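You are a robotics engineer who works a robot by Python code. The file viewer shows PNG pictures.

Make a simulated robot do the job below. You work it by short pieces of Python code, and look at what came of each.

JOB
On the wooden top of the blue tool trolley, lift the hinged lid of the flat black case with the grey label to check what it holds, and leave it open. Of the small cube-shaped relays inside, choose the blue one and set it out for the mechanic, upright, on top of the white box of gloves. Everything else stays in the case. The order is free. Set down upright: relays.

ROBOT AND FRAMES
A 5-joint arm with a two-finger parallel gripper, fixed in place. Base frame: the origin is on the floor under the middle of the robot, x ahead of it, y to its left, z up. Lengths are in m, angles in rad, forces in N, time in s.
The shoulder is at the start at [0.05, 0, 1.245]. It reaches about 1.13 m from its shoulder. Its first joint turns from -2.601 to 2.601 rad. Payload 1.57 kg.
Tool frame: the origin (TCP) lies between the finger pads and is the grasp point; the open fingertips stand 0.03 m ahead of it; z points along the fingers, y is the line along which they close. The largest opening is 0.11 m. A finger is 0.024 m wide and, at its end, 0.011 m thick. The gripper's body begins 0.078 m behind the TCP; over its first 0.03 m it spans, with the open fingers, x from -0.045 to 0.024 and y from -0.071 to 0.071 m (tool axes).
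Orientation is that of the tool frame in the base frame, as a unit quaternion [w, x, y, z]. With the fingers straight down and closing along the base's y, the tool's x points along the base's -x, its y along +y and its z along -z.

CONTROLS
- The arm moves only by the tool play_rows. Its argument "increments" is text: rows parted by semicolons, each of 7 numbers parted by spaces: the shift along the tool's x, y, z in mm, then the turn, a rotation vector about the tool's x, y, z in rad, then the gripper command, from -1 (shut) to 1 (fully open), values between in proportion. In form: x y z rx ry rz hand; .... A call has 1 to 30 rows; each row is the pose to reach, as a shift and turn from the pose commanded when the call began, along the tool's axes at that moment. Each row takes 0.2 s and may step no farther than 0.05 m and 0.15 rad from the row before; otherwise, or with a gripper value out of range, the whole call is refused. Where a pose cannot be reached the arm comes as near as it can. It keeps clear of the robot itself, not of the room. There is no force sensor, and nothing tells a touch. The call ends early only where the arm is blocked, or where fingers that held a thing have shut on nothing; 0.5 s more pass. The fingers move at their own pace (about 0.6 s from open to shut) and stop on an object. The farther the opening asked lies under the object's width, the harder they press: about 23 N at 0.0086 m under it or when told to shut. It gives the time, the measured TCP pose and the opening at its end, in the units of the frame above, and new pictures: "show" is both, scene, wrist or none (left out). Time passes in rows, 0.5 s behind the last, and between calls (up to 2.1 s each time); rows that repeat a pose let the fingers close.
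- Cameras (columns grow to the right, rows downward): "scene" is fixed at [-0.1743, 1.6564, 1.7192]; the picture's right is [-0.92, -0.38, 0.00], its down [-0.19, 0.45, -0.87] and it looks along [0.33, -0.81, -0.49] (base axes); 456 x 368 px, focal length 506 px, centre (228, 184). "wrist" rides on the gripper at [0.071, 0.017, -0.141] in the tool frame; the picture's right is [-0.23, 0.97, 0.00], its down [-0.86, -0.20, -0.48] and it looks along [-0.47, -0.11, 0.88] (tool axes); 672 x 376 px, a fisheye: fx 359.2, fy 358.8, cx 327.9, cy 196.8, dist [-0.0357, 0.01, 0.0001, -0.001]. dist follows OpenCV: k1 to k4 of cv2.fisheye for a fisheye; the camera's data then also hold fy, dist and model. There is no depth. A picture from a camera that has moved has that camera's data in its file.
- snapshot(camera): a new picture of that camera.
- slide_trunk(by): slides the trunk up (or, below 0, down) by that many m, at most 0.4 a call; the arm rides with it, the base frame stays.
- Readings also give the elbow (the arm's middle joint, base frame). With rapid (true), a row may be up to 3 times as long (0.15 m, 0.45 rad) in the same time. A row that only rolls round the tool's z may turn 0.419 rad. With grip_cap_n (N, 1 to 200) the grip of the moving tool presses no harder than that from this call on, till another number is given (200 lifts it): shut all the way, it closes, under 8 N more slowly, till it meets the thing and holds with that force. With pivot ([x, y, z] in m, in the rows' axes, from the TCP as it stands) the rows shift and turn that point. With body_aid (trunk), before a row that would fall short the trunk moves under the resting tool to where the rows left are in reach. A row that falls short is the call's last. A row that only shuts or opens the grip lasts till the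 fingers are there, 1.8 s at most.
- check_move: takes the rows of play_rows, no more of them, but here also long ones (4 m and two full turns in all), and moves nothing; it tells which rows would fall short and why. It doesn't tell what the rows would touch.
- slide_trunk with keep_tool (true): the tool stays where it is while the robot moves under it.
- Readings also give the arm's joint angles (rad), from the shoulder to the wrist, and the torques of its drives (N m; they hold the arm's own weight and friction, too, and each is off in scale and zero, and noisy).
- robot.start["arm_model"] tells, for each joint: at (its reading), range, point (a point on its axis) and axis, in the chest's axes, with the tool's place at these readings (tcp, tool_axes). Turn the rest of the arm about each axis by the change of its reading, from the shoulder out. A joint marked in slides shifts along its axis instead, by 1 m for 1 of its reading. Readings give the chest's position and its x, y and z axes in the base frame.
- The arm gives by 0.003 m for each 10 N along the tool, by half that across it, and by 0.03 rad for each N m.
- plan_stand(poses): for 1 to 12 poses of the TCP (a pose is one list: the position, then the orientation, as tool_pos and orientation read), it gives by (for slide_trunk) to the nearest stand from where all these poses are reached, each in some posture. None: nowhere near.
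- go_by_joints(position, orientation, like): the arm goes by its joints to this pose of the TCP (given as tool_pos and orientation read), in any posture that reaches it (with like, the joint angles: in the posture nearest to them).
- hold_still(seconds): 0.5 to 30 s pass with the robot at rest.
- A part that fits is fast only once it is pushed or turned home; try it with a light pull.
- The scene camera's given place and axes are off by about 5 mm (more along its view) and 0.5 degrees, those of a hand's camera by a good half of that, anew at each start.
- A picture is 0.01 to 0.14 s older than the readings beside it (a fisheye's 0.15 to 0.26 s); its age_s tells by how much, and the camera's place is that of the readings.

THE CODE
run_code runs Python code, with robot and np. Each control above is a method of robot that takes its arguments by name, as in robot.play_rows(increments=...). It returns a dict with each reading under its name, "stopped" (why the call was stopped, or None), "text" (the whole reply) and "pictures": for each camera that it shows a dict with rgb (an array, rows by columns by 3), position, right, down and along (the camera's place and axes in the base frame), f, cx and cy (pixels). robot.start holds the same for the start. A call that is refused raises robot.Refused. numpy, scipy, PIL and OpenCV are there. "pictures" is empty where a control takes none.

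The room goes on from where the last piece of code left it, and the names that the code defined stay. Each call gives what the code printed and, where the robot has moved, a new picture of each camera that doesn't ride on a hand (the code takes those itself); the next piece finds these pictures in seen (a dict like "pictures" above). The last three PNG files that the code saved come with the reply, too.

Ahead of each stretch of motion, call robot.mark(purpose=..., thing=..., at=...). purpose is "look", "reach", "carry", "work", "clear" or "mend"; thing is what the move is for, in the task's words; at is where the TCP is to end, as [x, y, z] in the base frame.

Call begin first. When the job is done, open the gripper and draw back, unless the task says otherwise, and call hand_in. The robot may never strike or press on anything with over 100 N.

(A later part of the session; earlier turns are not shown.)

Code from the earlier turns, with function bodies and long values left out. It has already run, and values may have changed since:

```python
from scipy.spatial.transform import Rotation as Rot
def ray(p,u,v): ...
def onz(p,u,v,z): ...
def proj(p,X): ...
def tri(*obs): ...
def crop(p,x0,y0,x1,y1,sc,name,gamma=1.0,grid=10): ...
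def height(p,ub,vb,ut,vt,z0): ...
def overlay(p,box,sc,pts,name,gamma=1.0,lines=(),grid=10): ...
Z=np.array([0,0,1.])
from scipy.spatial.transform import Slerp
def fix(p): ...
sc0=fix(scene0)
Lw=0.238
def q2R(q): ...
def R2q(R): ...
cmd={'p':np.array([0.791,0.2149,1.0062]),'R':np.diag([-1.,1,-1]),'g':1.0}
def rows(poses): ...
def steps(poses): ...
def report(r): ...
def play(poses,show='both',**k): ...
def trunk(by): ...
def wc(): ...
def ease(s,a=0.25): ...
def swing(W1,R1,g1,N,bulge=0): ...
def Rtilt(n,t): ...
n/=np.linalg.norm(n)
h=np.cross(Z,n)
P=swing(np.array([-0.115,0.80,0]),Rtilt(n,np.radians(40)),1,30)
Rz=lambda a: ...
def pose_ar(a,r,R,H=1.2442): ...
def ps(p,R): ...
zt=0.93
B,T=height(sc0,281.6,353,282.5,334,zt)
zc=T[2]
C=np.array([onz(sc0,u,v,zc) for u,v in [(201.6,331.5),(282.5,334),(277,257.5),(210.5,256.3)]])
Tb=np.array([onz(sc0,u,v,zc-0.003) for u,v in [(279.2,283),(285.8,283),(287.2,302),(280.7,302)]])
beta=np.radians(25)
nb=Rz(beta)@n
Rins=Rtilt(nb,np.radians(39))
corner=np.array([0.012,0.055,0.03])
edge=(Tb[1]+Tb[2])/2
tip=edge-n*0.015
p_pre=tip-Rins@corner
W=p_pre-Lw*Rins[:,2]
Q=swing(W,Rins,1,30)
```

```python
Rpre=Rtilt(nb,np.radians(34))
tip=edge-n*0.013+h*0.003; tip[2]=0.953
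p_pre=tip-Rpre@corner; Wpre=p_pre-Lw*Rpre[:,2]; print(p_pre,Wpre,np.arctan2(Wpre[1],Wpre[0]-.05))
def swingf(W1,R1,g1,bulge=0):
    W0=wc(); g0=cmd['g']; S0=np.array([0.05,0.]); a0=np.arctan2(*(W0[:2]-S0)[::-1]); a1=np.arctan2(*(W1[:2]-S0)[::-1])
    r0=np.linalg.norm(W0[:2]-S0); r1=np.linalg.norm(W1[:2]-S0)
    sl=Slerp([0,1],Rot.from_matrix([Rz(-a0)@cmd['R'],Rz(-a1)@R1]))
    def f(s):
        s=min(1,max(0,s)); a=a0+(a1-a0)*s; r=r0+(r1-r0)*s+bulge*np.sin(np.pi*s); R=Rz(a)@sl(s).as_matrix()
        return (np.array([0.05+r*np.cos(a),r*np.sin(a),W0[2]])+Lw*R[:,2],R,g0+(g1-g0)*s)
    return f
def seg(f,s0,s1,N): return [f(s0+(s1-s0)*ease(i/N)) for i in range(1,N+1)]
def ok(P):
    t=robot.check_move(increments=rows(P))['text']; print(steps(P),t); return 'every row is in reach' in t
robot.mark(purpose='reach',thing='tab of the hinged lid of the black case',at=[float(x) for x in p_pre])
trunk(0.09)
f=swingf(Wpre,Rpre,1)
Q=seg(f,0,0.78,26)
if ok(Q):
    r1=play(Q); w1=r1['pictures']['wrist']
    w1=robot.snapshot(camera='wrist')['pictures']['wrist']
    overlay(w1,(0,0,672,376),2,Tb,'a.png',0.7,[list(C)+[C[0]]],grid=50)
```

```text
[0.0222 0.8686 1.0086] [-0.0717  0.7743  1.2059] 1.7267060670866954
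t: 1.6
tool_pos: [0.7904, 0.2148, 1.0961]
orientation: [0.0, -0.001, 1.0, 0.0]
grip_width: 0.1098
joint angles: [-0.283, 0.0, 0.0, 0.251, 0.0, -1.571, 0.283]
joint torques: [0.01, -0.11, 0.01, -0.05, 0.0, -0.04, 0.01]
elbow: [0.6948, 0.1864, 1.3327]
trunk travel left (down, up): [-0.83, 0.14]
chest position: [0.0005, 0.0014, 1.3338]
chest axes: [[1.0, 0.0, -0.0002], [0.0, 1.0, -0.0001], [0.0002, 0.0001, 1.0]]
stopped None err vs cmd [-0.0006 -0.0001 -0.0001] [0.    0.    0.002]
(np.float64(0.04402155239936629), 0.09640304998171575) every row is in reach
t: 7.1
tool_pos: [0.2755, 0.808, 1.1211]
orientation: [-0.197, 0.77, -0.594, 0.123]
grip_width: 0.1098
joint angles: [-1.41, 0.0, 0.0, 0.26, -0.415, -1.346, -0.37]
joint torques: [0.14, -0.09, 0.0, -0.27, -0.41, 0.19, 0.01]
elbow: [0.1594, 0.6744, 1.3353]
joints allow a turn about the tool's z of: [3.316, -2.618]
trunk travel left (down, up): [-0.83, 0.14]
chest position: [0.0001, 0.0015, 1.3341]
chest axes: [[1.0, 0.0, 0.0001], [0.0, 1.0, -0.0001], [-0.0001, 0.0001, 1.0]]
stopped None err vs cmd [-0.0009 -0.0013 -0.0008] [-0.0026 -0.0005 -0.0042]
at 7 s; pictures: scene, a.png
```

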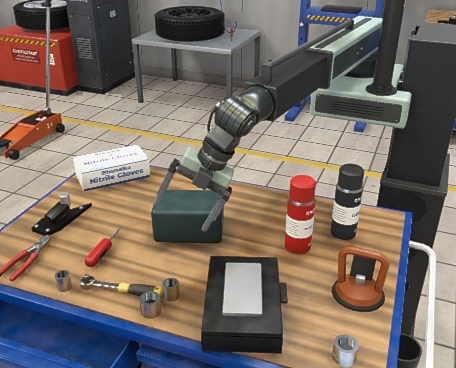

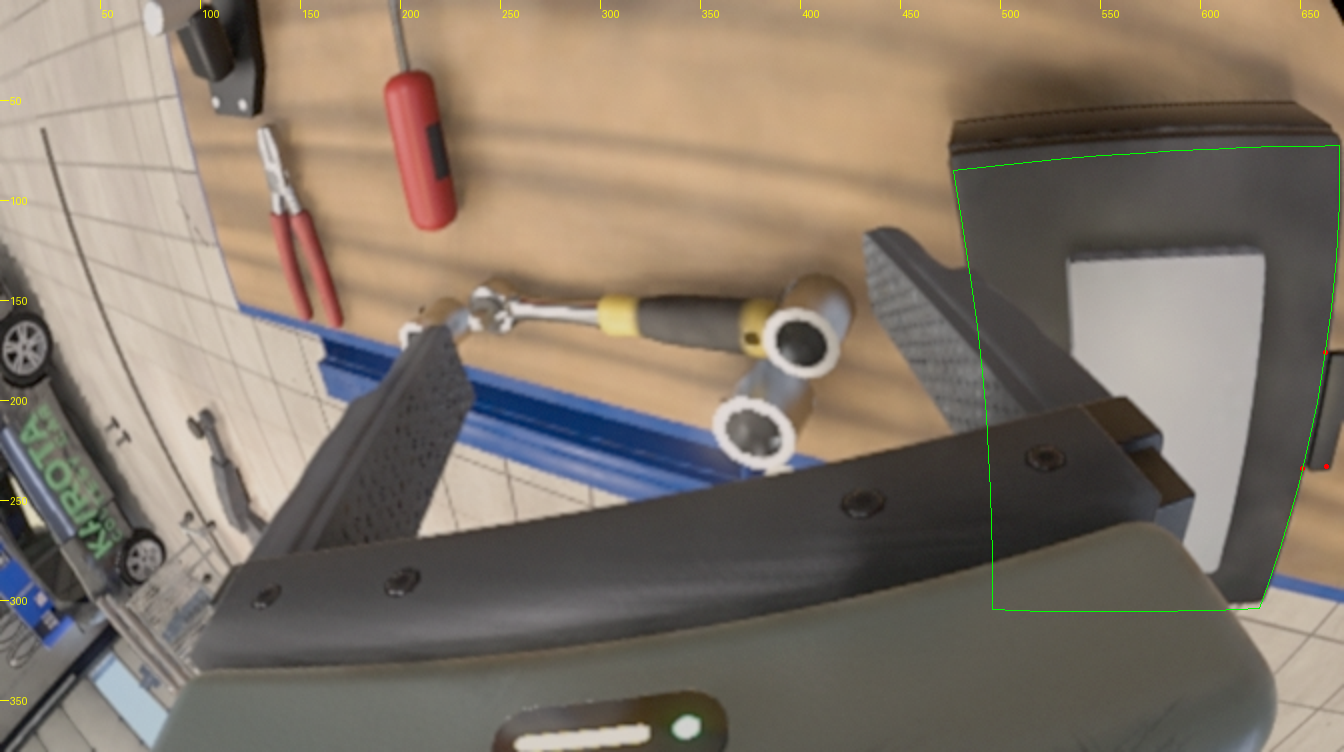

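```python
Q=seg(f,0.78,1,9)
if ok(Q):
    r2=play(Q)
    w2=robot.snapshot(camera='wrist')['pictures']['wrist']
    overlay(w2,(0,0,672,376),2,Tb,'a.png',0.7,[list(C)+[C[0]]],grid=50)
    crop(w1,460,30,672,320,4,'b.png',0.6,20)
```

```text
(np.float64(0.03924514634820601), 0.07855087177139265) every row is in reach
t: 9.5
tool_pos: [0.0227, 0.8681, 1.1371]
orientation: [-0.268, 0.884, -0.365, 0.112]
grip_width: 0.1098
joint angles: [-1.728, 0.0, 0.0, 0.264, -0.499, -1.237, -0.545]
joint torques: [0.45, -0.11, -0.01, -0.1, -0.48, 0.44, -0.01]
elbow: [-0.0572, 0.6764, 1.3334]
joints allow a turn about the tool's z of: [3.491, -2.443]
trunk travel left (down, up): [-0.83, 0.14]
chest position: [0.0001, 0.0013, 1.3341]
chest axes: [[1.0, 0.0, 0.0001], [0.0, 1.0, 0.0], [-0.0001, 0.0, 1.0]]
stopped None err vs cmd [ 0.0005 -0.0005  0.0002] [-0.0043  0.0009 -0.0006]
at 10 s; pictures: scene, a.png, b.png
```

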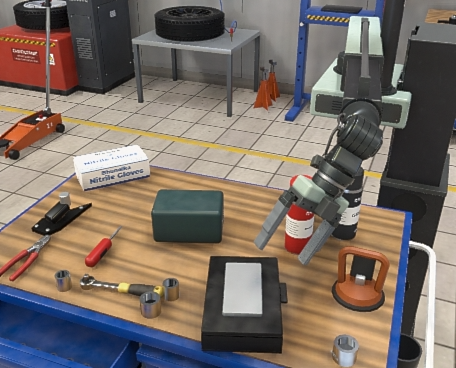

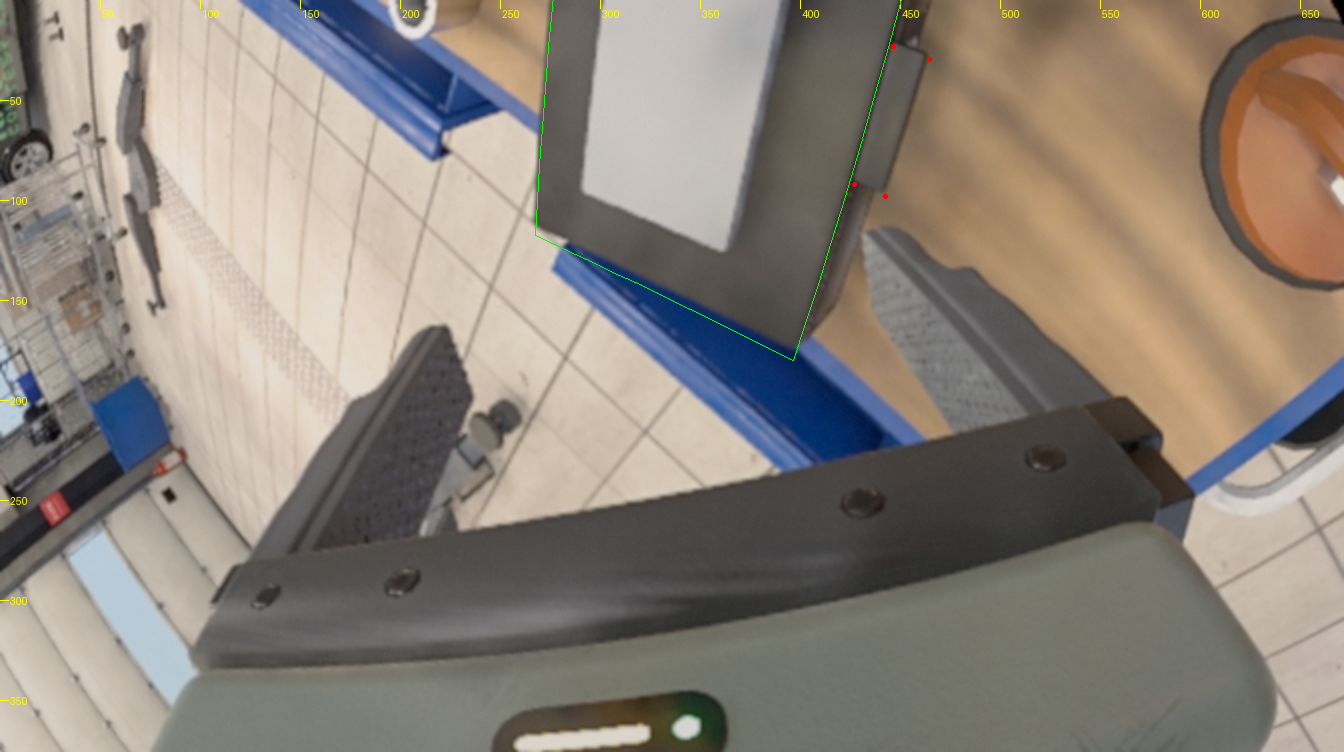

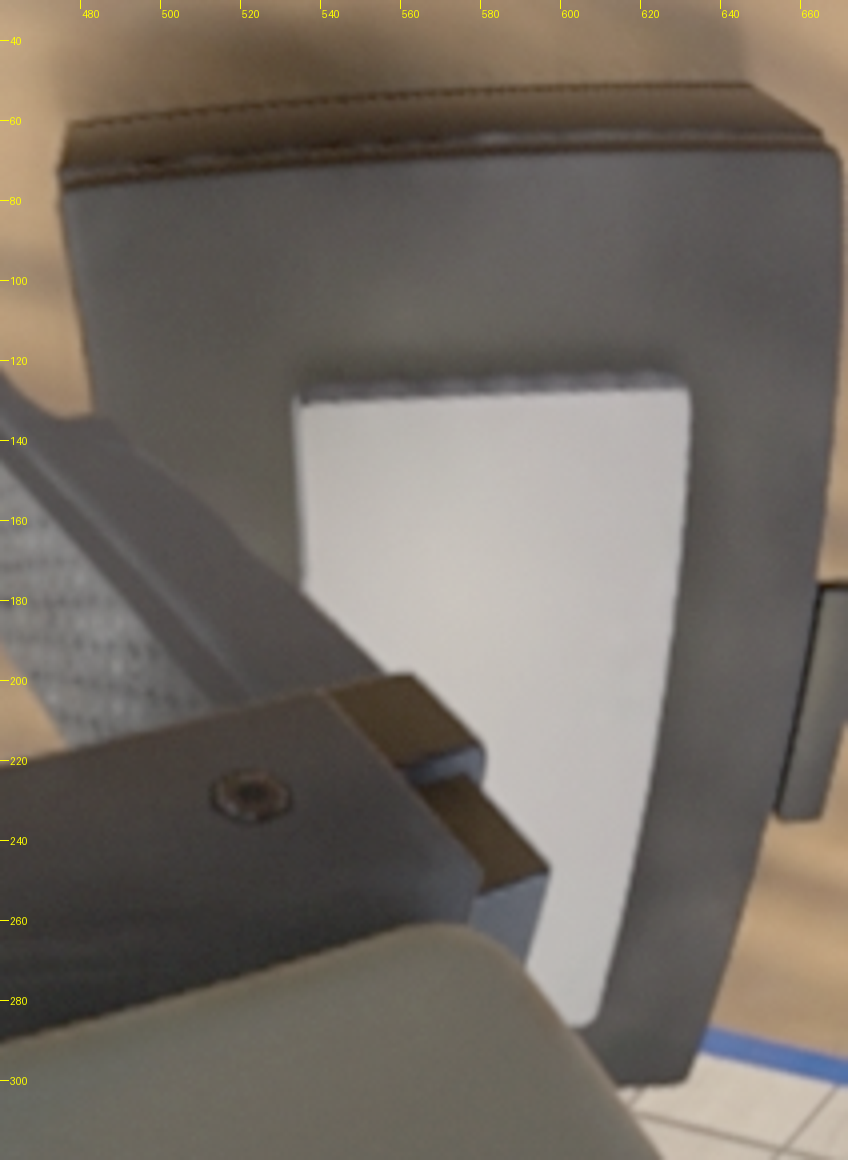

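```python
crop(w2,380,0,490,190,6,'a.png',0.6,10)
def nh(X): return np.array([X@n,X@h,X[2]])
for nm,obs in dict(corner=[(w1,632.5,300.5),(w2,397,174.5),(sc0,282.5,334)],tabfar=[(w1,665,234.7),(w2,441.5,95),(sc0,287.2,301.5)],label=[(w1,609,286.5),(w2,362.5,126),(sc0,262.8,313.8)]).items():
    X,e=tri(*obs[:2]); print(nm,nh(X),e); X,e=tri(*obs); print('   ',nh(X),e)
def toolpts(r,pts):
    R=q2R(r['orientation']); return [np.array(r['tool_pos'])+R@np.array(q) for q in pts]
fp=toolpts(r2,[[sx*.012,sy*y,.03] for sx in(1,-1) for sy in (1,-1) for y in(.055,.066)])
overlay(w2,(170,90,520,280),4,fp,'b.png',0.7,grid=20)
sc2=fix(seen['scene'])
overlay(sc2,(240,190,340,320),8,fp,'c.png',0.7)
```

```text
corner [0.3274 0.8947 0.9858] [0.0005, 0.0005]
    [0.3269 0.9004 0.9798] [0.0023, 0.0024, 0.0013]
tabfar [0.3128 0.8075 0.9856] [0.0005, 0.0005]
    [0.3121 0.8105 0.9807] [0.0018, 0.002, 0.0012]
label [0.366  0.8559 0.9992] [0.0004, 0.0004]
    [0.3657 0.8609 0.9933] [0.0019, 0.0031, 0.002]
at 10 s; pictures: a.png, b.png, c.png
```

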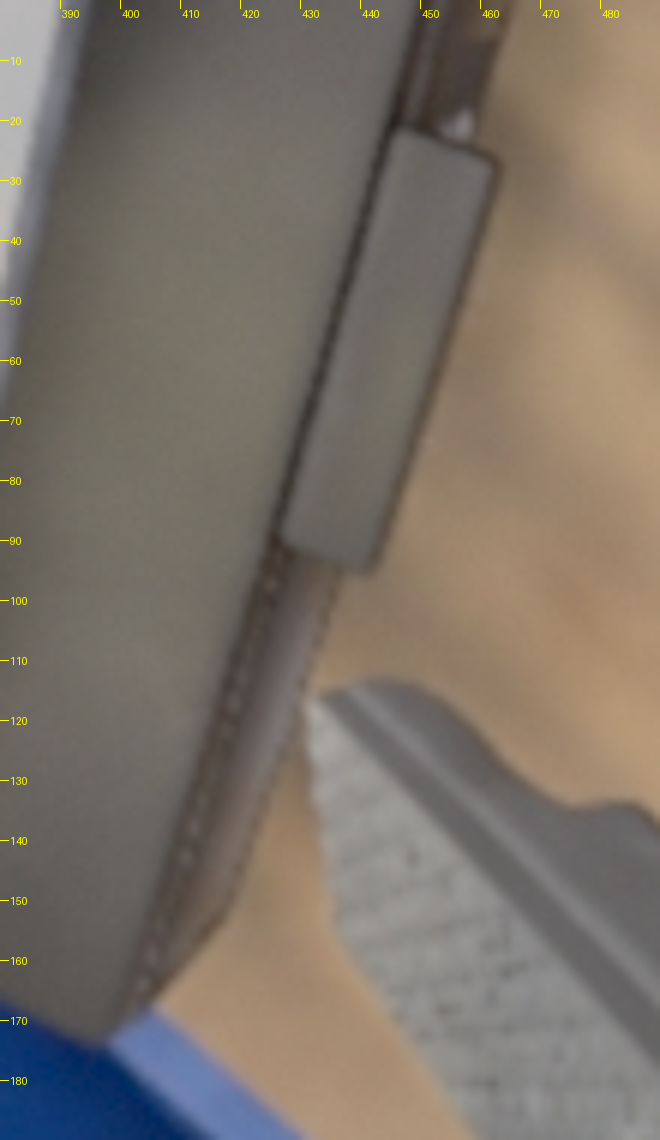

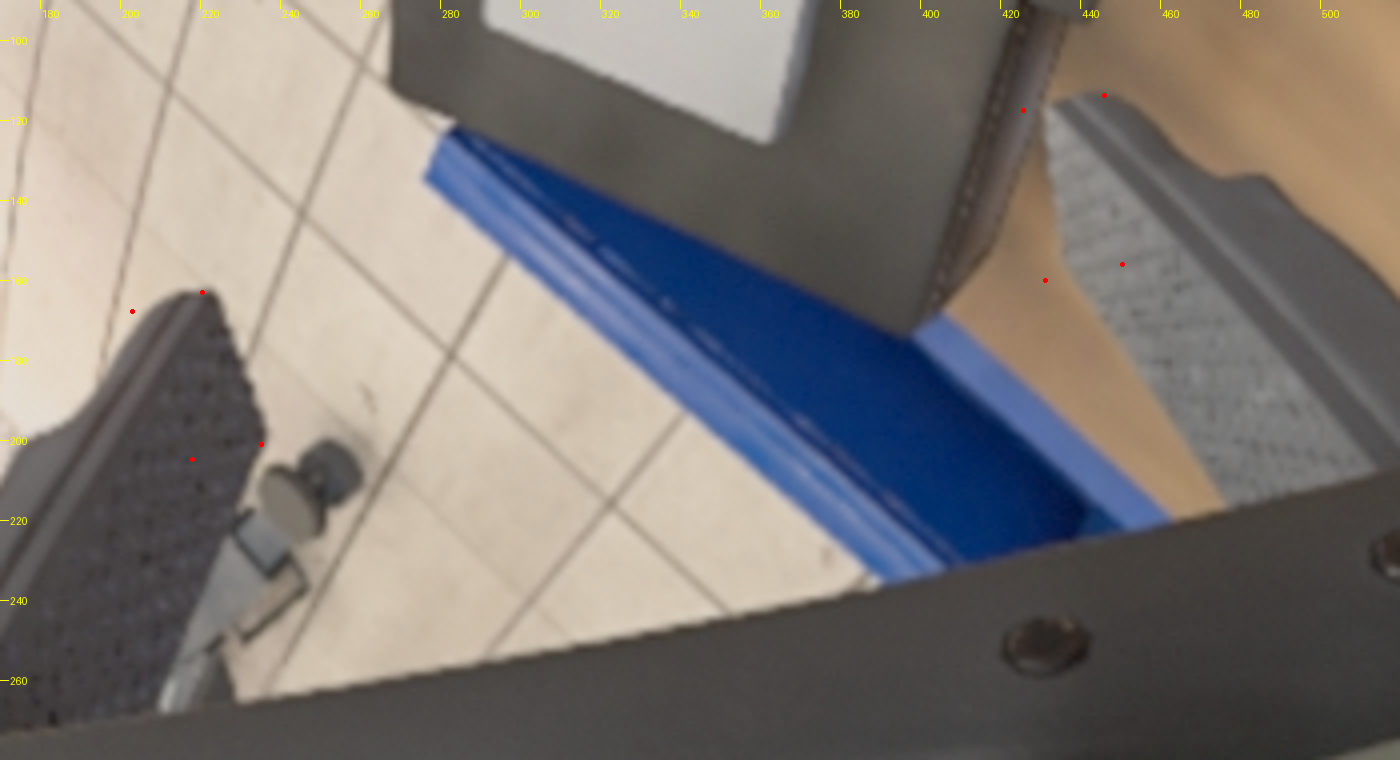

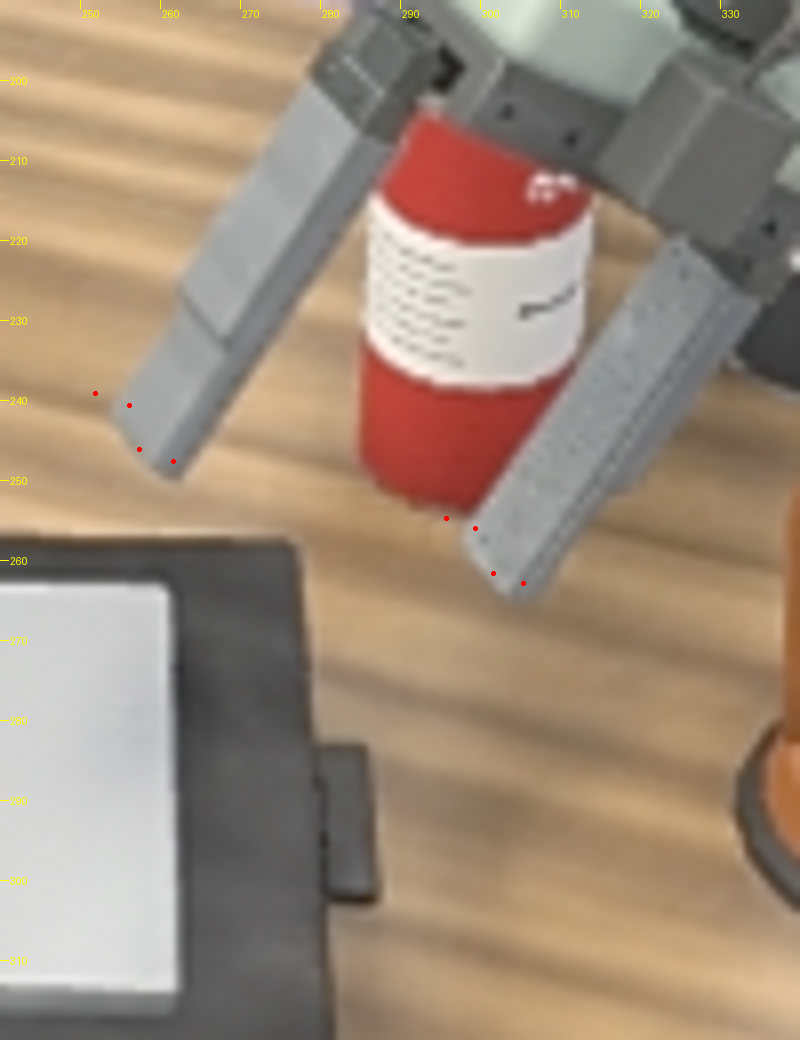

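```python
def box(x,y,z,k=5): return np.array([[a,b,c] for a in np.linspace(*x,k) for b in np.linspace(*y,2*k) for c in np.linspace(*z,k)])
body=np.vstack([box((-.045,.024),(-.085,.085),(-.125,-.078)),box((.045,.10),(-.01,.045),(-.17,-.12)),box((-.04,.04),(-.04,.04),(-.27,-.125)),box((-.012,.012),(.055,.075),(-.078,0.03)),box((-.012,.012),(-.075,-.055),(-.078,0.03))])
cyl=dict(red=(0.062,0.607,0.034,1.13),black=(-0.035,0.499,0.034,1.13),suction=(-0.113,0.7275,0.062,1.062),socket=(-0.122,0.925,0.025,0.98))
def clear(P):
    o={}
    for k,(x,y,r,z) in cyl.items():
        m=9
        for p,R,g in P:
            X=p+body@R.T; dr=np.maximum(np.hypot(X[:,0]-x,X[:,1]-y)-r,0); dz=np.maximum(X[:,2]-z,0); m=min(m,np.hypot(dr,dz).min())
        o[k]=round(float(m),3)
    return o
dz=1.209-wc()[2]
c=clear([(cmd['p']+Z*dz,cmd['R'],1)]); print(dz,c)
if min(c.values())>0.008:
    r3=trunk(float(dz))
    w3=robot.snapshot(camera='wrist')['pictures']['wrist']
    overlay(w3,(0,0,672,376),2,Tb,'a.png',0.7,[list(C)+[C[0]]],grid=50)
```

```text
-0.12519999999999998 {'red': 0.081, 'black': 0.174, 'suction': 0.0, 'socket': 0.098}
at 10 s; pictures: none, as the robot has not moved
```

```python
print(tri((w2,637,43),(sc0,341.5,280.5)))
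for zb in [0.95,0.96]:
    print(height(sc0,341.5,280.5,342.5,249,zb),height(sc0,377.5,289,386,257,zb))
for z in [0.96,0.98,1.0,1.02]: print('lever',onz(sc0,354,255,z),onz(sc0,375,260,z))
X=cmd['p']+Z*dz+body@cmd['R'].T
m=(np.hypot(X[:,0]+.113,X[:,1]-.7275)<0.08)&(X[:,2]<1.075)
print(np.hstack([X[m],body[m]]))
crop(w2,572,0,672,160,7,'a.png',0.8)
overlay(sc2,(270,90,400,240),7,[],'b.png',0.6,[toolpts(r2,[[-.045,-.085,z],[-.045,.085,z],[.024,.085,z],[.024,-.085,z],[-.045,-.085,z]]) for z in (-.078,-.125)])
```

```text
(array([-0.0726,  0.7218,  0.9483]), [0.0016, 0.0016])
(array([-0.0742,  0.7229,  0.95  ]), array([-0.0668,  0.7238,  1.0384])) (array([-0.1548,  0.7209,  0.95  ]), array([-0.1596,  0.7208,  1.0416]))
(array([-0.0755,  0.7351,  0.96  ]), array([-0.0682,  0.7359,  1.0472])) (array([-0.1551,  0.7331,  0.96  ]), array([-0.1598,  0.733 ,  1.0504]))
lever [-0.085   0.6298  0.96  ] [-0.135   0.6301  0.96  ]
lever [-0.0873  0.6568  0.98  ] [-0.136   0.6572  0.98  ]
lever [-0.0897  0.6839  1.    ] [-0.1371  0.6842  1.    ]
lever [-0.092   0.7109  1.02  ] [-0.1381  0.7112  1.02  ]
[[-0.1087  0.8008  1.0678 -0.045   0.085  -0.125 ]
 [-0.1041  0.8055  1.058  -0.045   0.085  -0.1133]
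 [-0.0965  0.7887  1.0678 -0.0277  0.085  -0.125 ]
 [-0.0919  0.7933  1.058  -0.0277  0.085  -0.1133]
 [-0.0872  0.798   1.0483 -0.0277  0.085  -0.1015]
 [-0.0686  0.7923  1.0686 -0.0105  0.0661 -0.1133]
 [-0.0843  0.7765  1.0678 -0.0105  0.085  -0.125 ]
 [-0.0796  0.7812  1.058  -0.0105  0.085  -0.1133]
 [-0.075   0.7858  1.0483 -0.0105  0.085  -0.1015]
 [-0.0704  0.7905  1.0386 -0.0105  0.085  -0.0897]
 [-0.0564  0.7801  1.0686  0.0068  0.0661 -0.1133]
 [-0.0721  0.7643  1.0678  0.0068  0.085  -0.125 ]
 [-0.0674  0.769   1.058   0.0068  0.085  -0.1133]
 [-0.0628  0.7736  1.0483  0.0068  0.085  -0.1015]
 [-0.0581  0.7783  1.0386  0.0068  0.085  -0.0897]
 [-0.0441  0.7679  1.0686  0.024   0.0661 -0.1133]
 [-0.0598  0.7522  1.0678  0.024   0.085  -0.125 ]
 [-0.0552  0.7568  1.058   0.024   0.085  -0.1133]
 [-0.0506  0.7615  1.0483  0.024   0.085  -0.1015]
 [-0.0459  0.7661  1.0386  0.024   0.085  -0.0897]]
at 10 s; pictures: a.png, b.png
```

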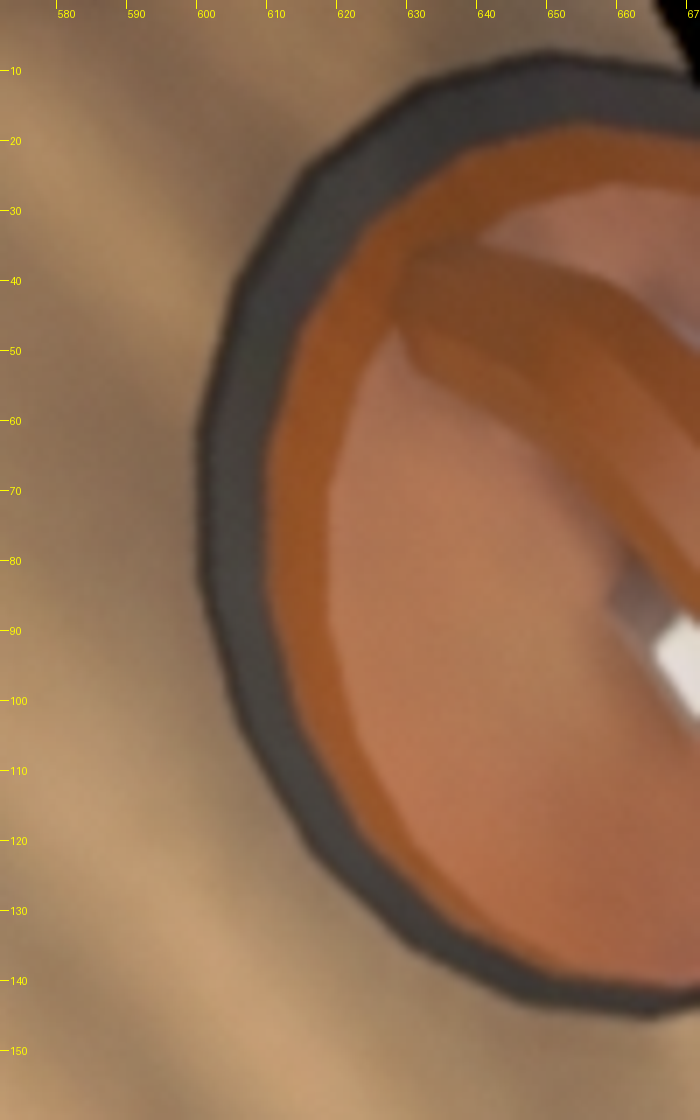

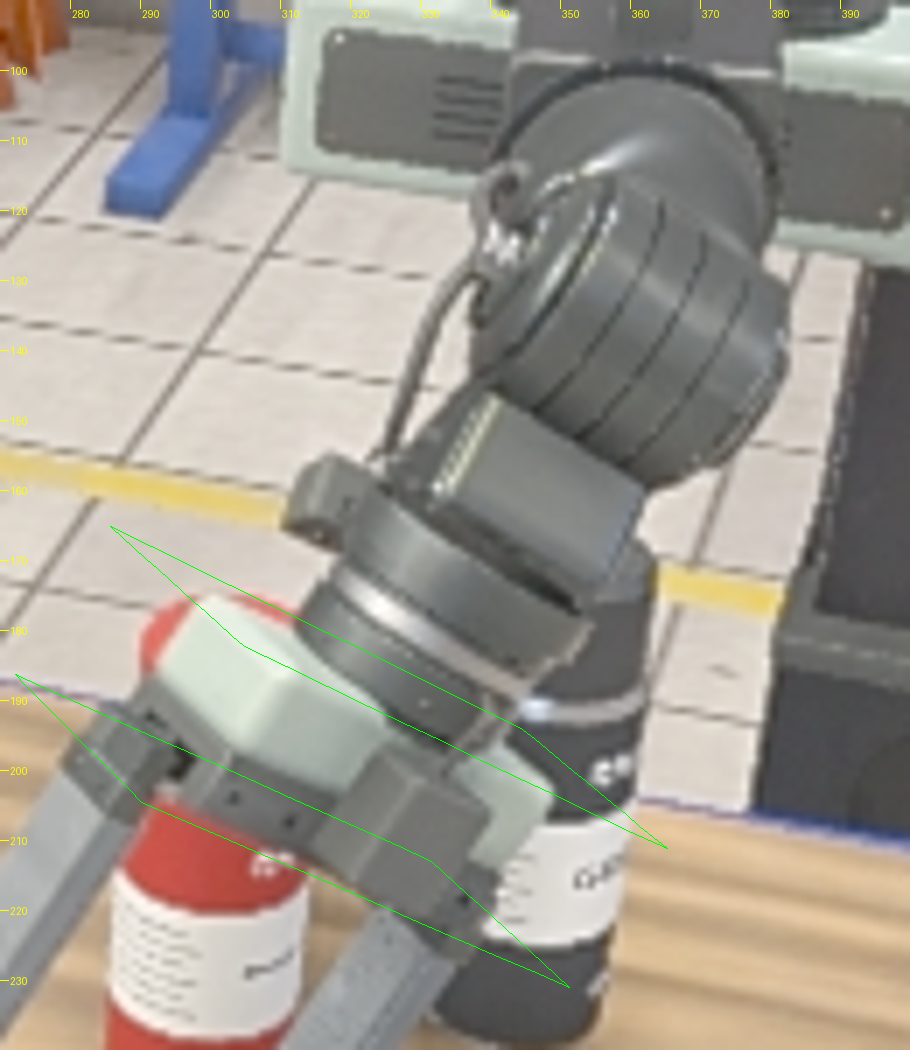

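```python
cyl.pop('suction'); cyl.update(sucbase=(-0.113,0.724,0.06,0.962),h1=(-0.071,0.723,0.013,1.05),h2=(-0.09,0.723,0.013,1.05),h3=(-0.113,0.723,0.013,1.05))
c=clear([(cmd['p']+Z*dz,cmd['R'],1)]); print(dz,c)
if min(c.values())>0.008:
    r3=trunk(float(dz))
    w3=robot.snapshot(camera='wrist')['pictures']['wrist']
    overlay(w3,(0,0,672,376),2,Tb,'a.png',0.7,[list(C)+[C[0]]],grid=50)
    crop(w3,340,0,540,220,5,'b.png',0.6)
```

```text
-0.12519999999999998 {'red': 0.081, 'black': 0.174, 'socket': 0.098, 'sucbase': 0.068, 'h1': 0.025, 'h2': 0.034, 'h3': 0.049}
t: 11.3
tool_pos: [0.0222, 0.8685, 1.0105]
orientation: [-0.271, 0.883, -0.366, 0.113]
grip_width: 0.1098
joint angles: [-1.726, 0.0, 0.0, 0.264, -0.499, -1.234, -0.543]
joint torques: [0.13, -0.1, 0.02, 0.31, -0.6, 0.38, 0.05]
elbow: [-0.058, 0.6733, 1.2095]
trunk travel left (down, up): [-0.704, 0.266]
chest position: [-0.0009, 0.0003, 1.2081]
chest axes: [[1.0, 0.0, 0.0002], [0.0, 1.0, -0.0002], [-0.0002, 0.0002, 1.0]]
stopped None err vs cmd [-0.     -0.0001 -0.0012] [ 0.001  -0.0027 -0.0029]
at 11 s; pictures: scene, a.png, b.png
```

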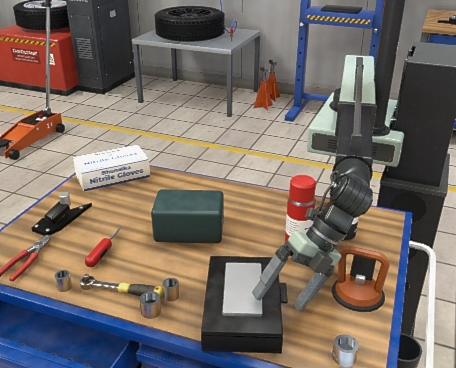

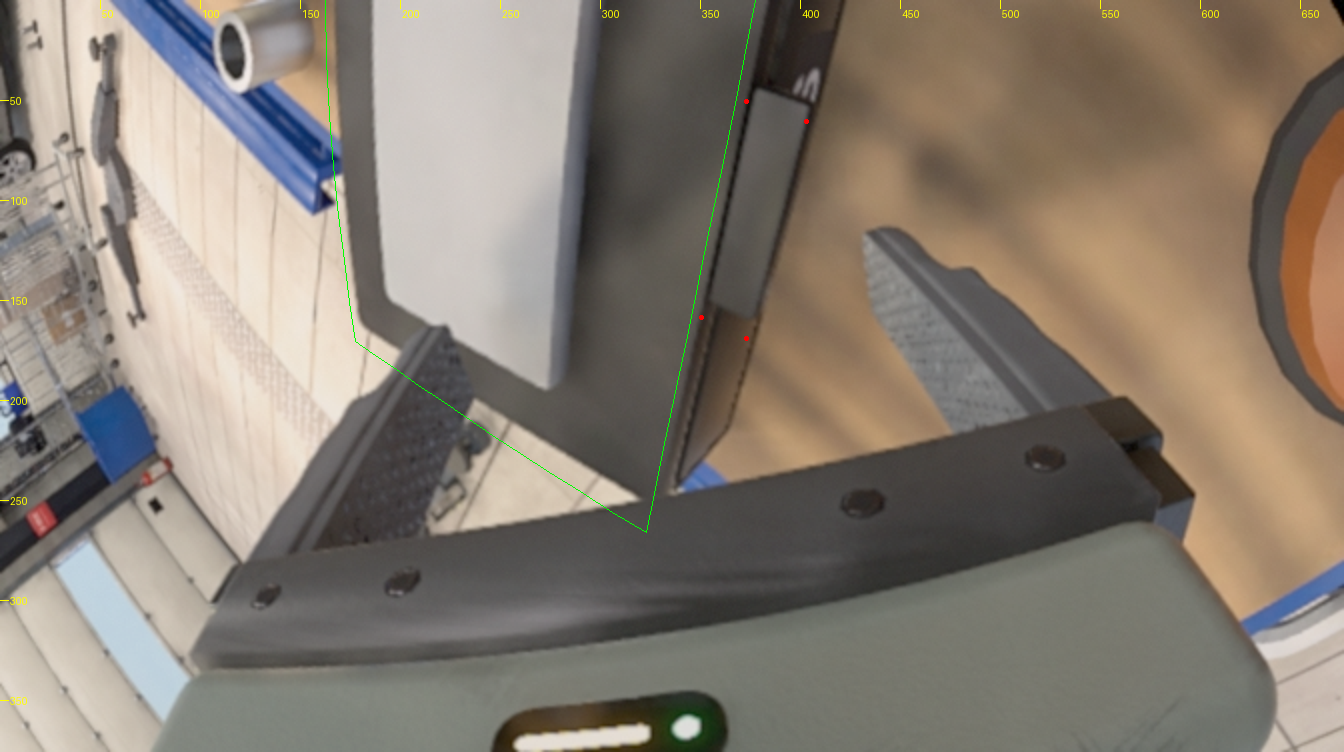

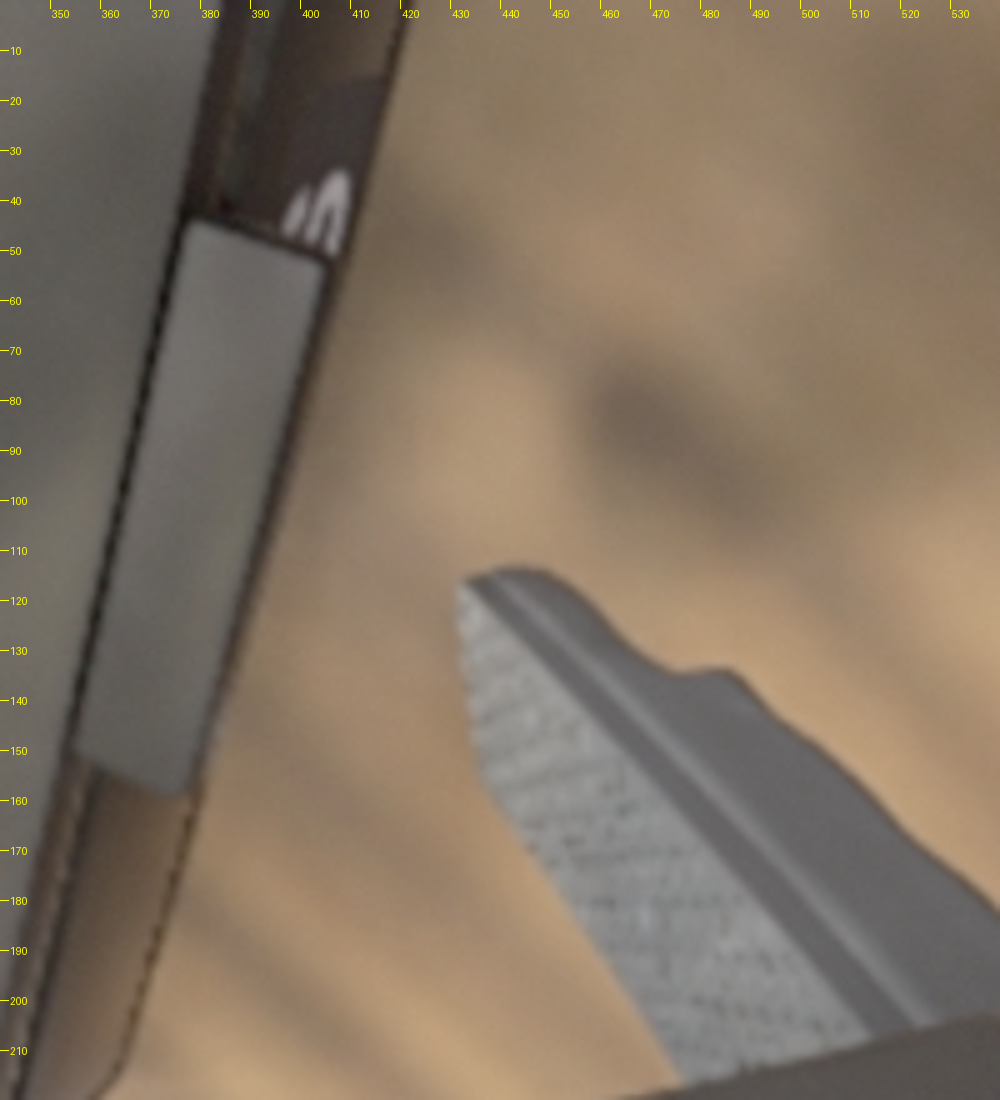

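```python
from scipy.optimize import least_squares
sc3=seen['scene']
def adj(p,x):
    q=dict(p); M=np.column_stack([p['right'],p['down'],p['along']]); q['position']=np.array(p['position'])+M@x[:3]
    M=M@Rot.from_rotvec(x[3:6]).as_matrix(); q['right'],q['down'],q['along']=M.T; return q
S_=scene0
feats=dict(tab_fo=[(w1,665,234.7),(w2,441.5,95.5),(w3,377,160),(S_,287.2,301.5)],
tab_no=[(w2,462.5,27.5),(w3,405.5,53),(S_,285.8,283)],
tab_ni=[(w1,665,177),(w2,446,21.5),(w3,377.5,43.5)],
tab_fi=[(w1,654,235),(w2,426.5,89.5),(w3,354,150)],
lab1=[(w1,609,286.5),(w2,362.5,126),(w3,275,194.5),(S_,262.8,313.8)],
lab2=[(w2,290.5,95.5),(w3,193.5,149),(S_,222.3,312.5)],
lid_fh=[(w2,267.5,113),(w3,180,163),(S_,201.6,331.5)],
lid_ff=[(w1,632.5,300.5),(w2,397,174.5),(S_,282.5,334)],
lid_nh=[(w1,475,77.5),(S_,210.5,256.3)],lid_nf=[(w1,670,67.5),(S_,277,257.5)],
bot_ff=[(w2,418.5,152),(w3,363.5,214),(S_,281.6,353)],
lab3=[(w1,535,131),(S_,225.7,262.5)],lab4=[(w1,632.5,127),(S_,261.3,263)])
known=[(w2,X,u,v) for X,(u,v) in zip(toolpts(r2,[[.012,.055,.03],[-.012,.055,.03],[.012,-.055,.03],[-.012,-.055,.03]]),[(431,116.3),(436.3,157.5),(223.5,162.5),(236.5,199.5)])]
known+=[(S_,np.array([0.791,0.2749,0.976]),124.3,136.5),(S_,np.array([0.791,0.1549,0.976]),141.8,124.2)]
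known+=[(S_,X,u,v) for X,(u,v) in zip(toolpts(r2,[[.012,.055,.03],[-.012,.055,.03]]),[(297.8,257),(303.3,264.5)])]
def bundle():
    names=list(feats); X0=np.concatenate([np.zeros(12)]+[tri(*feats[k])[0] for k in names])
    def res(x):
        cam=lambda p:adj(p,x[:6] if p.get('model') else x[6:12]); o=[x[:3]/.003,x[3:6]/.005,x[6:9]/np.array([.005,.005,.01]),x[9:12]/.009]
        for i,k in enumerate(names):
            for p,u,v in feats[k]: o.append((proj(cam(p),x[12+3*i:15+3*i])-[u,v])/(1.3 if p.get('model') else 0.6))
        for p,X,u,v in known: o.append((proj(cam(p),X)-[u,v])/(1.0 if p.get('model') else 0.7))
        return np.concatenate(o)
    s=least_squares(res,X0); print('rms',np.sqrt(np.mean(s.fun**2)),s.x[:12],s.fun[-2*len(known):])
    return s.x[:6],s.x[6:12],{k:s.x[12+3*i:15+3*i] for i,k in enumerate(names)}
xw,xs,F=bundle()
for k in F: print(k,nh(F[k]))
print('tip',nh(toolpts(r3,[corner])[0]), nh(cmd['p']+cmd['R']@corner))
```

```text
rms 1.0146647123041133 [-0.0034  0.0032  0.0022  0.0136  0.0068 -0.005  -0.0051 -0.001   0.0058
 -0.0054  0.0042 -0.0041] [ 0.1235 -0.235  -0.1141  1.4727 -0.061  -1.7487  1.2323  0.1799  0.1756
  0.0254  0.2076  0.146  -0.6928 -0.9039 -0.0262 -1.7512]
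tab_fo [0.3139 0.8079 0.9808]
tab_no [0.3136 0.7503 0.9809]
tab_ni [0.3266 0.7505 0.9813]
tab_fi [0.3269 0.8084 0.9808]
lab1 [0.3677 0.8576 0.9918]
lab2 [0.4475 0.8588 0.9917]
lid_fh [0.4862 0.8982 0.9792]
lid_ff [0.3293 0.8978 0.9807]
lid_nh [0.4852 0.6616 0.9803]
lid_nf [0.3285 0.6615 0.9826]
bot_ff [0.3289 0.8968 0.9265]
lab3 [0.4462 0.7011 0.9947]
lab4 [0.3674 0.7009 0.9958]
tip [0.2986 0.7849 0.9548] [0.2986 0.7849 0.9561]
at 11 s; pictures: none, as the robot has not moved
```

```python
def NH(a,b,z): return n*a+h*b+Z*z
p0=cmd['p'].copy(); d=n*(0.3255-0.2986)+h*(-0.004)
Q=[(p0+d*ease(i/5),cmd['R'],1) for i in range(1,6)]
robot.mark(purpose='reach',thing='tab of the hinged lid of the black case',at=[float(x) for x in p0+d])
if ok(Q):
    r4=play(Q); w4=robot.snapshot(camera='wrist')['pictures']['wrist']
    crop(w4,340,0,560,240,4,'a.png',0.6)
    robot.mark(purpose='work',thing='hinged lid of the black case',at=[float(x) for x in p0+d+Z*0.03])
    r5=trunk(0.03); w5=robot.snapshot(camera='wrist')['pictures']['wrist']
    crop(w5,340,0,560,260,4,'b.png',0.6)
    s5=robot.snapshot(camera='scene')['pictures']['scene']; crop(s5,190,220,340,368,6,'c.png',0.6)
```

```text
(np.float64(0.007252205794714381), 0.0) every row is in reach
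t: 12.6
tool_pos: [0.0498, 0.8744, 1.0112]
orientation: [-0.269, 0.884, -0.366, 0.111]
grip_width: 0.1098
joint angles: [-1.691, 0.0, 0.0, 0.265, -0.487, -1.218, -0.578]
joint torques: [0.06, -0.1, 0.02, -0.17, -0.55, 0.29, 0.0]
elbow: [-0.0338, 0.6796, 1.2098]
joints allow a turn about the tool's z of: [3.491, -2.443]
trunk travel left (down, up): [-0.704, 0.266]
chest position: [-0.0002, 0.0003, 1.2087]
chest axes: [[1.0, 0.0, 0.0001], [0.0, 1.0, -0.0001], [-0.0001, 0.0001, 1.0]]
stopped None err vs cmd [ 0.001   0.0003 -0.0005] [-0.0016  0.0025 -0.0016]
t: 13.4
tool_pos: [0.0495, 0.873, 1.042]
orientation: [-0.27, 0.883, -0.366, 0.112]
grip_width: 0.1098
joint angles: [-1.691, 0.0, 0.0, 0.265, -0.487, -1.218, -0.576]
joint torques: [-0.08, -0.09, 0.02, 0.41, -0.5, 0.28, -0.04]
elbow: [-0.03, 0.68, 1.2392]
trunk travel left (down, up): [-0.734, 0.236]
chest position: [-0.0013, 0.0007, 1.2405]
chest axes: [[1.0, 0.0, 0.0001], [0.0, 1.0, 0.0001], [-0.0001, -0.0001, 1.0]]
stopped None err vs cmd [ 0.0007 -0.0011  0.0003] [-0.     -0.0002 -0.0026]
at 13 s; pictures: scene, a.png, b.png, c.png
```

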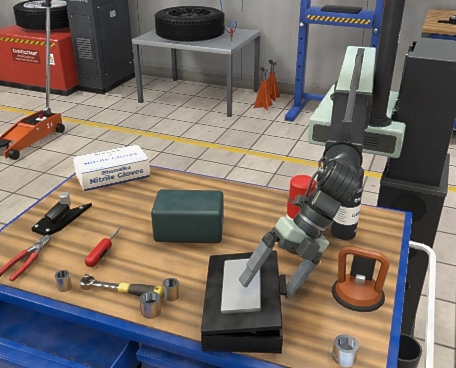

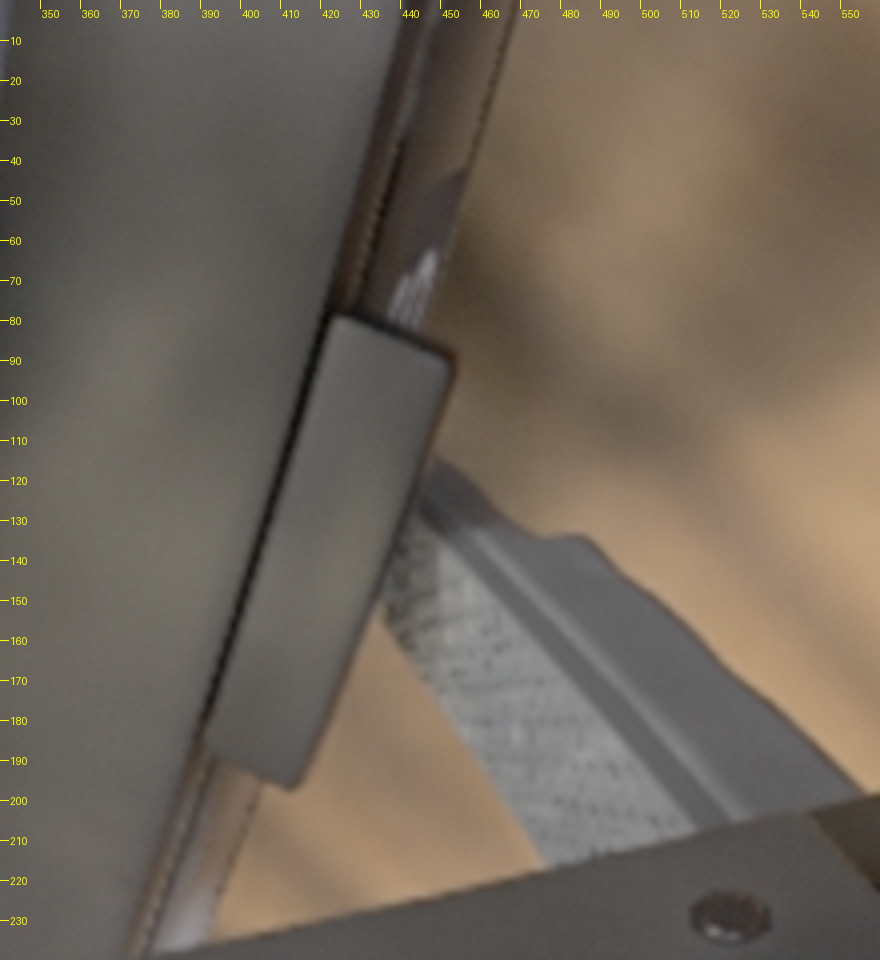

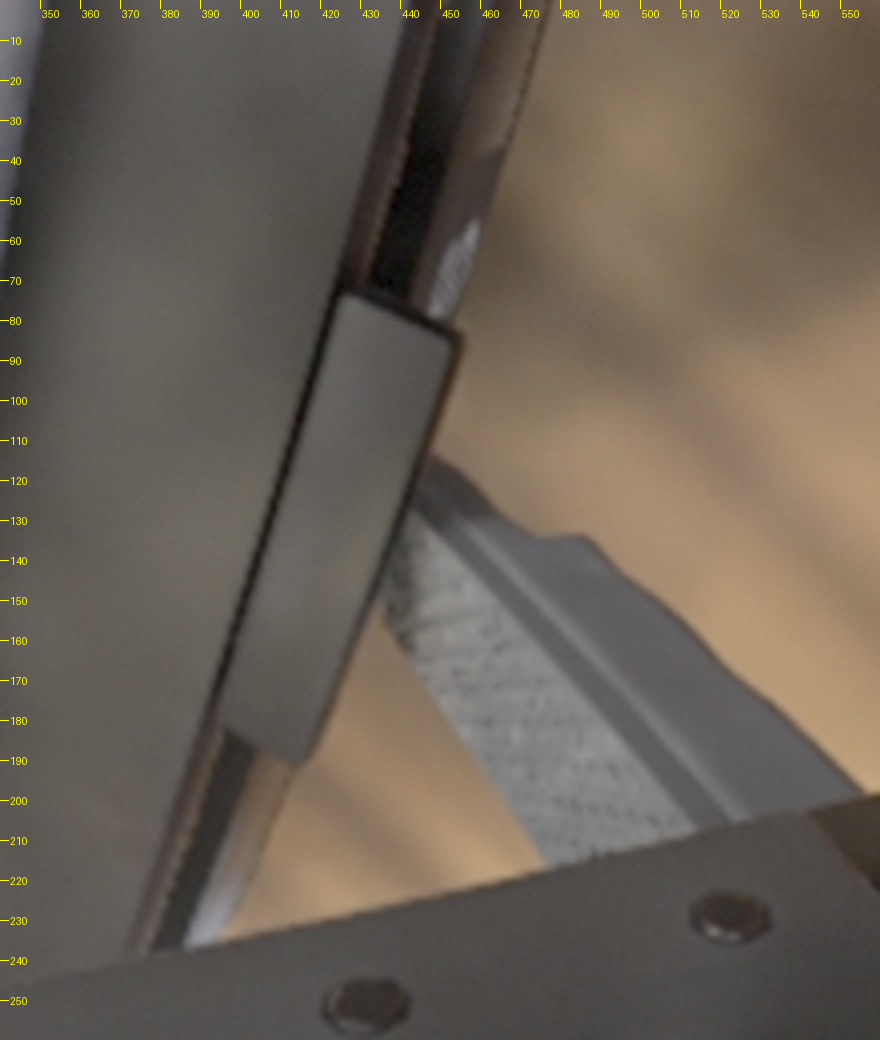

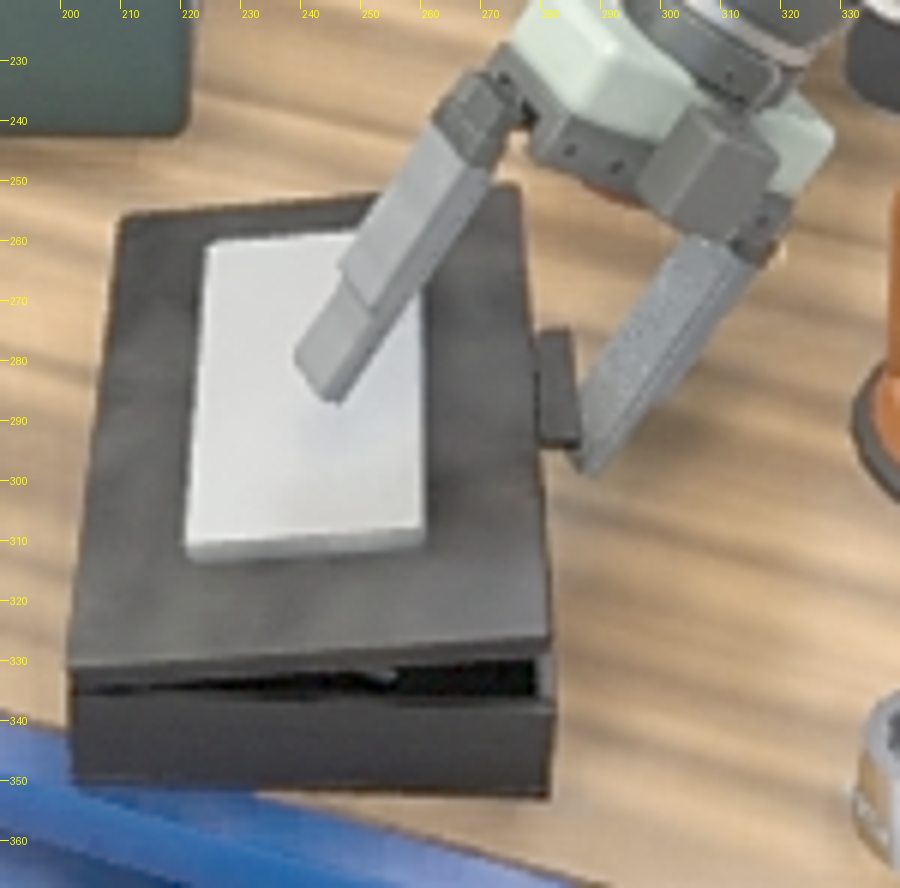

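```python
cw=lambda p:adj(p,xw); cs=lambda p:adj(p,xs)
Hn,Hz=0.486,0.974
def lidpt(X,th):
    o=NH(Hn,0,Hz); return o+Rot.from_rotvec(h*th).as_matrix()@(X-o)
for deg in [6,7,8,9]:
    th=np.radians(deg)
    print(deg,proj(cw(w5),lidpt(F['tab_no'],th)),proj(cw(w5),lidpt(F['tab_fo'],th)),proj(cs(s5),lidpt(F['lid_ff'],th)),proj(cs(s5),lidpt(F['tab_fo'],th)),nh(lidpt(NH(.3138,.78,.976),th)))
print('w4',proj(cw(w4),F['tab_no']),proj(cw(w4),F['tab_fo']))
for d in [0,.005,.01,.015,.02,.025]: print(d,nh(cmd['p']+cmd['R']@(corner-[0,0,d])))
```

```text
6 [468.3522  78.1301] [430.4863 179.1378] [282.0773 327.5753] [287.1753 295.1189] [0.315 0.78  0.994]
7 [465.984   79.1673] [427.8246 181.4325] [281.9377 326.5421] [287.0445 294.0218] [0.3153 0.78   0.997 ]
8 [463.4244  80.1913] [425.0041 183.7315] [281.7729 325.5083] [286.8879 292.924 ] [0.3158 0.78   0.9999]
9 [460.6648  81.2012] [422.0208 186.0333] [281.5827 324.4742] [286.7056 291.8259] [0.3162 0.78   1.0029]
w4 [462.0891  85.337 ] [422.1235 191.517 ]
0 [0.3255 0.7809 0.9861]
0.005 [0.3229 0.7797 0.9902]
0.01 [0.3204 0.7785 0.9944]
0.015 [0.3179 0.7773 0.9985]
0.02 [0.3153 0.7761 1.0026]
0.025 [0.3128 0.7749 1.0068]
at 13 s; pictures: none, as the robot has not moved
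```

```python
from scipy.optimize import brentq
def sm(x,a,b): s=np.clip((x-a)/(b-a),0,1); return s*s*(3-2*s)
H=wc()[2]; HnC=0.489
c0=nh(cmd['p']+cmd['R']@(corner-[0,0,.014])); rad0=np.hypot(HnC-c0[0],c0[2]-Hz); th0=np.degrees(np.arctan2(c0[2]-Hz,HnC-c0[0])); print(c0,rad0,th0)
def solve(X,q,az,H):
    t=brentq(lambda t:(X-Rtilt(az,t)@(q+[0,0,Lw]))[2]-H,0.25,1.9); R=Rtilt(az,t); return X-R@q,R,t
def arc(deg,v=False):
    d=0.014+0.002*sm(deg,th0,18)+0.024*sm(deg,17,45); w=sm(deg,24,42); r=rad0-d*w; th=np.radians(deg)
    X=NH(HnC-r*np.cos(th),c0[1]+0.006*w,Hz+r*np.sin(th))
    p,R,t=solve(X,corner-np.array([0,0,d*(1-w)]),nb,H); W=p-Lw*R[:,2]
    if v: print(round(deg,1),'tilt',round(np.degrees(t),1),'a',round(np.arctan2(W[1],W[0]-.05),3),'tip',nh(p+R@corner))
    return p,R,1
degs=[th0+(93-th0)*ease(i/26,0.3) for i in range(1,27)]
Q=[arc(x,True) for x in degs]; print(clear(Q))
robot.mark(purpose='work',thing='hinged lid of the black case',at=[float(x) for x in Q[-1][0]])
if ok(Q) and min(clear(Q).values())>0.01:
    r6=play(Q); w6=robot.snapshot(camera='wrist')['pictures']['wrist']
    crop(w6,0,0,672,376,2,'a.png',0.7,50)
    s6=robot.snapshot(camera='scene')['pictures']['scene']; crop(s6,150,180,320,368,6,'c.png',0.6)
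```

```text
[0.3184 0.7775 0.9977] 0.17225022296012948 7.897982805728002
8.2 tilt 34.5 a 1.694 tip [0.3257 0.7809 0.987 ]
9.1 tilt 36.0 a 1.7 tip [0.3264 0.781  0.9898]
10.6 tilt 38.2 a 1.708 tip [0.3277 0.7813 0.9944]
12.7 tilt 41.0 a 1.717 tip [0.3298 0.7817 1.0006]
15.4 tilt 44.2 a 1.728 tip [0.3328 0.7822 1.0085]
18.7 tilt 47.8 a 1.738 tip [0.3367 0.7826 1.0183]
22.6 tilt 51.3 a 1.744 tip [0.343  0.7836 1.0286]
27.1 tilt 54.7 a 1.745 tip [0.353  0.7854 1.0393]
31.7 tilt 57.7 a 1.739 tip [0.3657 0.7862 1.0492]
36.4 tilt 59.7 a 1.73 tip [0.3781 0.7851 1.0564]
41.1 tilt 61.2 a 1.721 tip [0.3884 0.7836 1.0618]
45.8 tilt 63.1 a 1.716 tip [0.3968 0.7835 1.0688]
50.4 tilt 65.0 a 1.711 tip [0.4048 0.7835 1.076 ]
55.1 tilt 66.7 a 1.705 tip [0.4134 0.7835 1.0825]
59.8 tilt 68.2 a 1.697 tip [0.4225 0.7835 1.0883]
64.5 tilt 69.4 a 1.688 tip [0.432  0.7835 1.0933]
69.2 tilt 70.5 a 1.678 tip [0.4419 0.7835 1.0976]
73.8 tilt 71.3 a 1.666 tip [0.4522 0.7835 1.101 ]
78.3 tilt 71.9 a 1.655 tip [0.4622 0.7835 1.1035]
82.2 tilt 72.3 a 1.644 tip [0.4711 0.7835 1.105 ]
85.5 tilt 72.5 a 1.635 tip [0.4786 0.7835 1.1058]
88.2 tilt 72.6 a 1.627 tip [0.4849 0.7835 1.1062]
90.3 tilt 72.6 a 1.621 tip [0.4897 0.7835 1.1062]
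91.8 tilt 72.6 a 1.616 tip [0.4932 0.7835 1.1062]
92.7 tilt 72.5 a 1.613 tip [0.4952 0.7835 1.1061]
93.0 tilt 72.5 a 1.613 tip [0.4959 0.7835 1.1061]
{'red': 0.061, 'black': 0.159, 'socket': 0.121, 'sucbase': 0.103, 'h1': 0.054, 'h2': 0.063, 'h3': 0.075}
(np.float64(0.014185386145531416), 0.06340457302312268) every row is in reach
t: 18.8
tool_pos: [0.1799, 0.9055, 1.1679]
orientation: [-0.546, 0.745, -0.308, 0.228]
grip_width: 0.1098
joint angles: [-1.613, 0.0, 0.0, 0.227, -1.169, -0.871, -0.271]
joint torques: [0.77, -0.09, 0.0, 0.62, -1.05, 0.42, -0.01]
elbow: [0.0215, 0.645, 1.239]
joints allow a turn about the tool's z of: [3.142, -2.618]
trunk travel left (down, up): [-0.734, 0.236]
chest position: [0.0006, 0.0004, 1.2384]
chest axes: [[1.0, 0.0, 0.0001], [0.0, 1.0, -0.0001], [-0.0001, 0.0001, 1.0]]
stopped None err vs cmd [ 0.0008 -0.0007  0.0004] [-0.002  -0.0027 -0.0032]
at 19 s; pictures: scene, a.png, c.png
```

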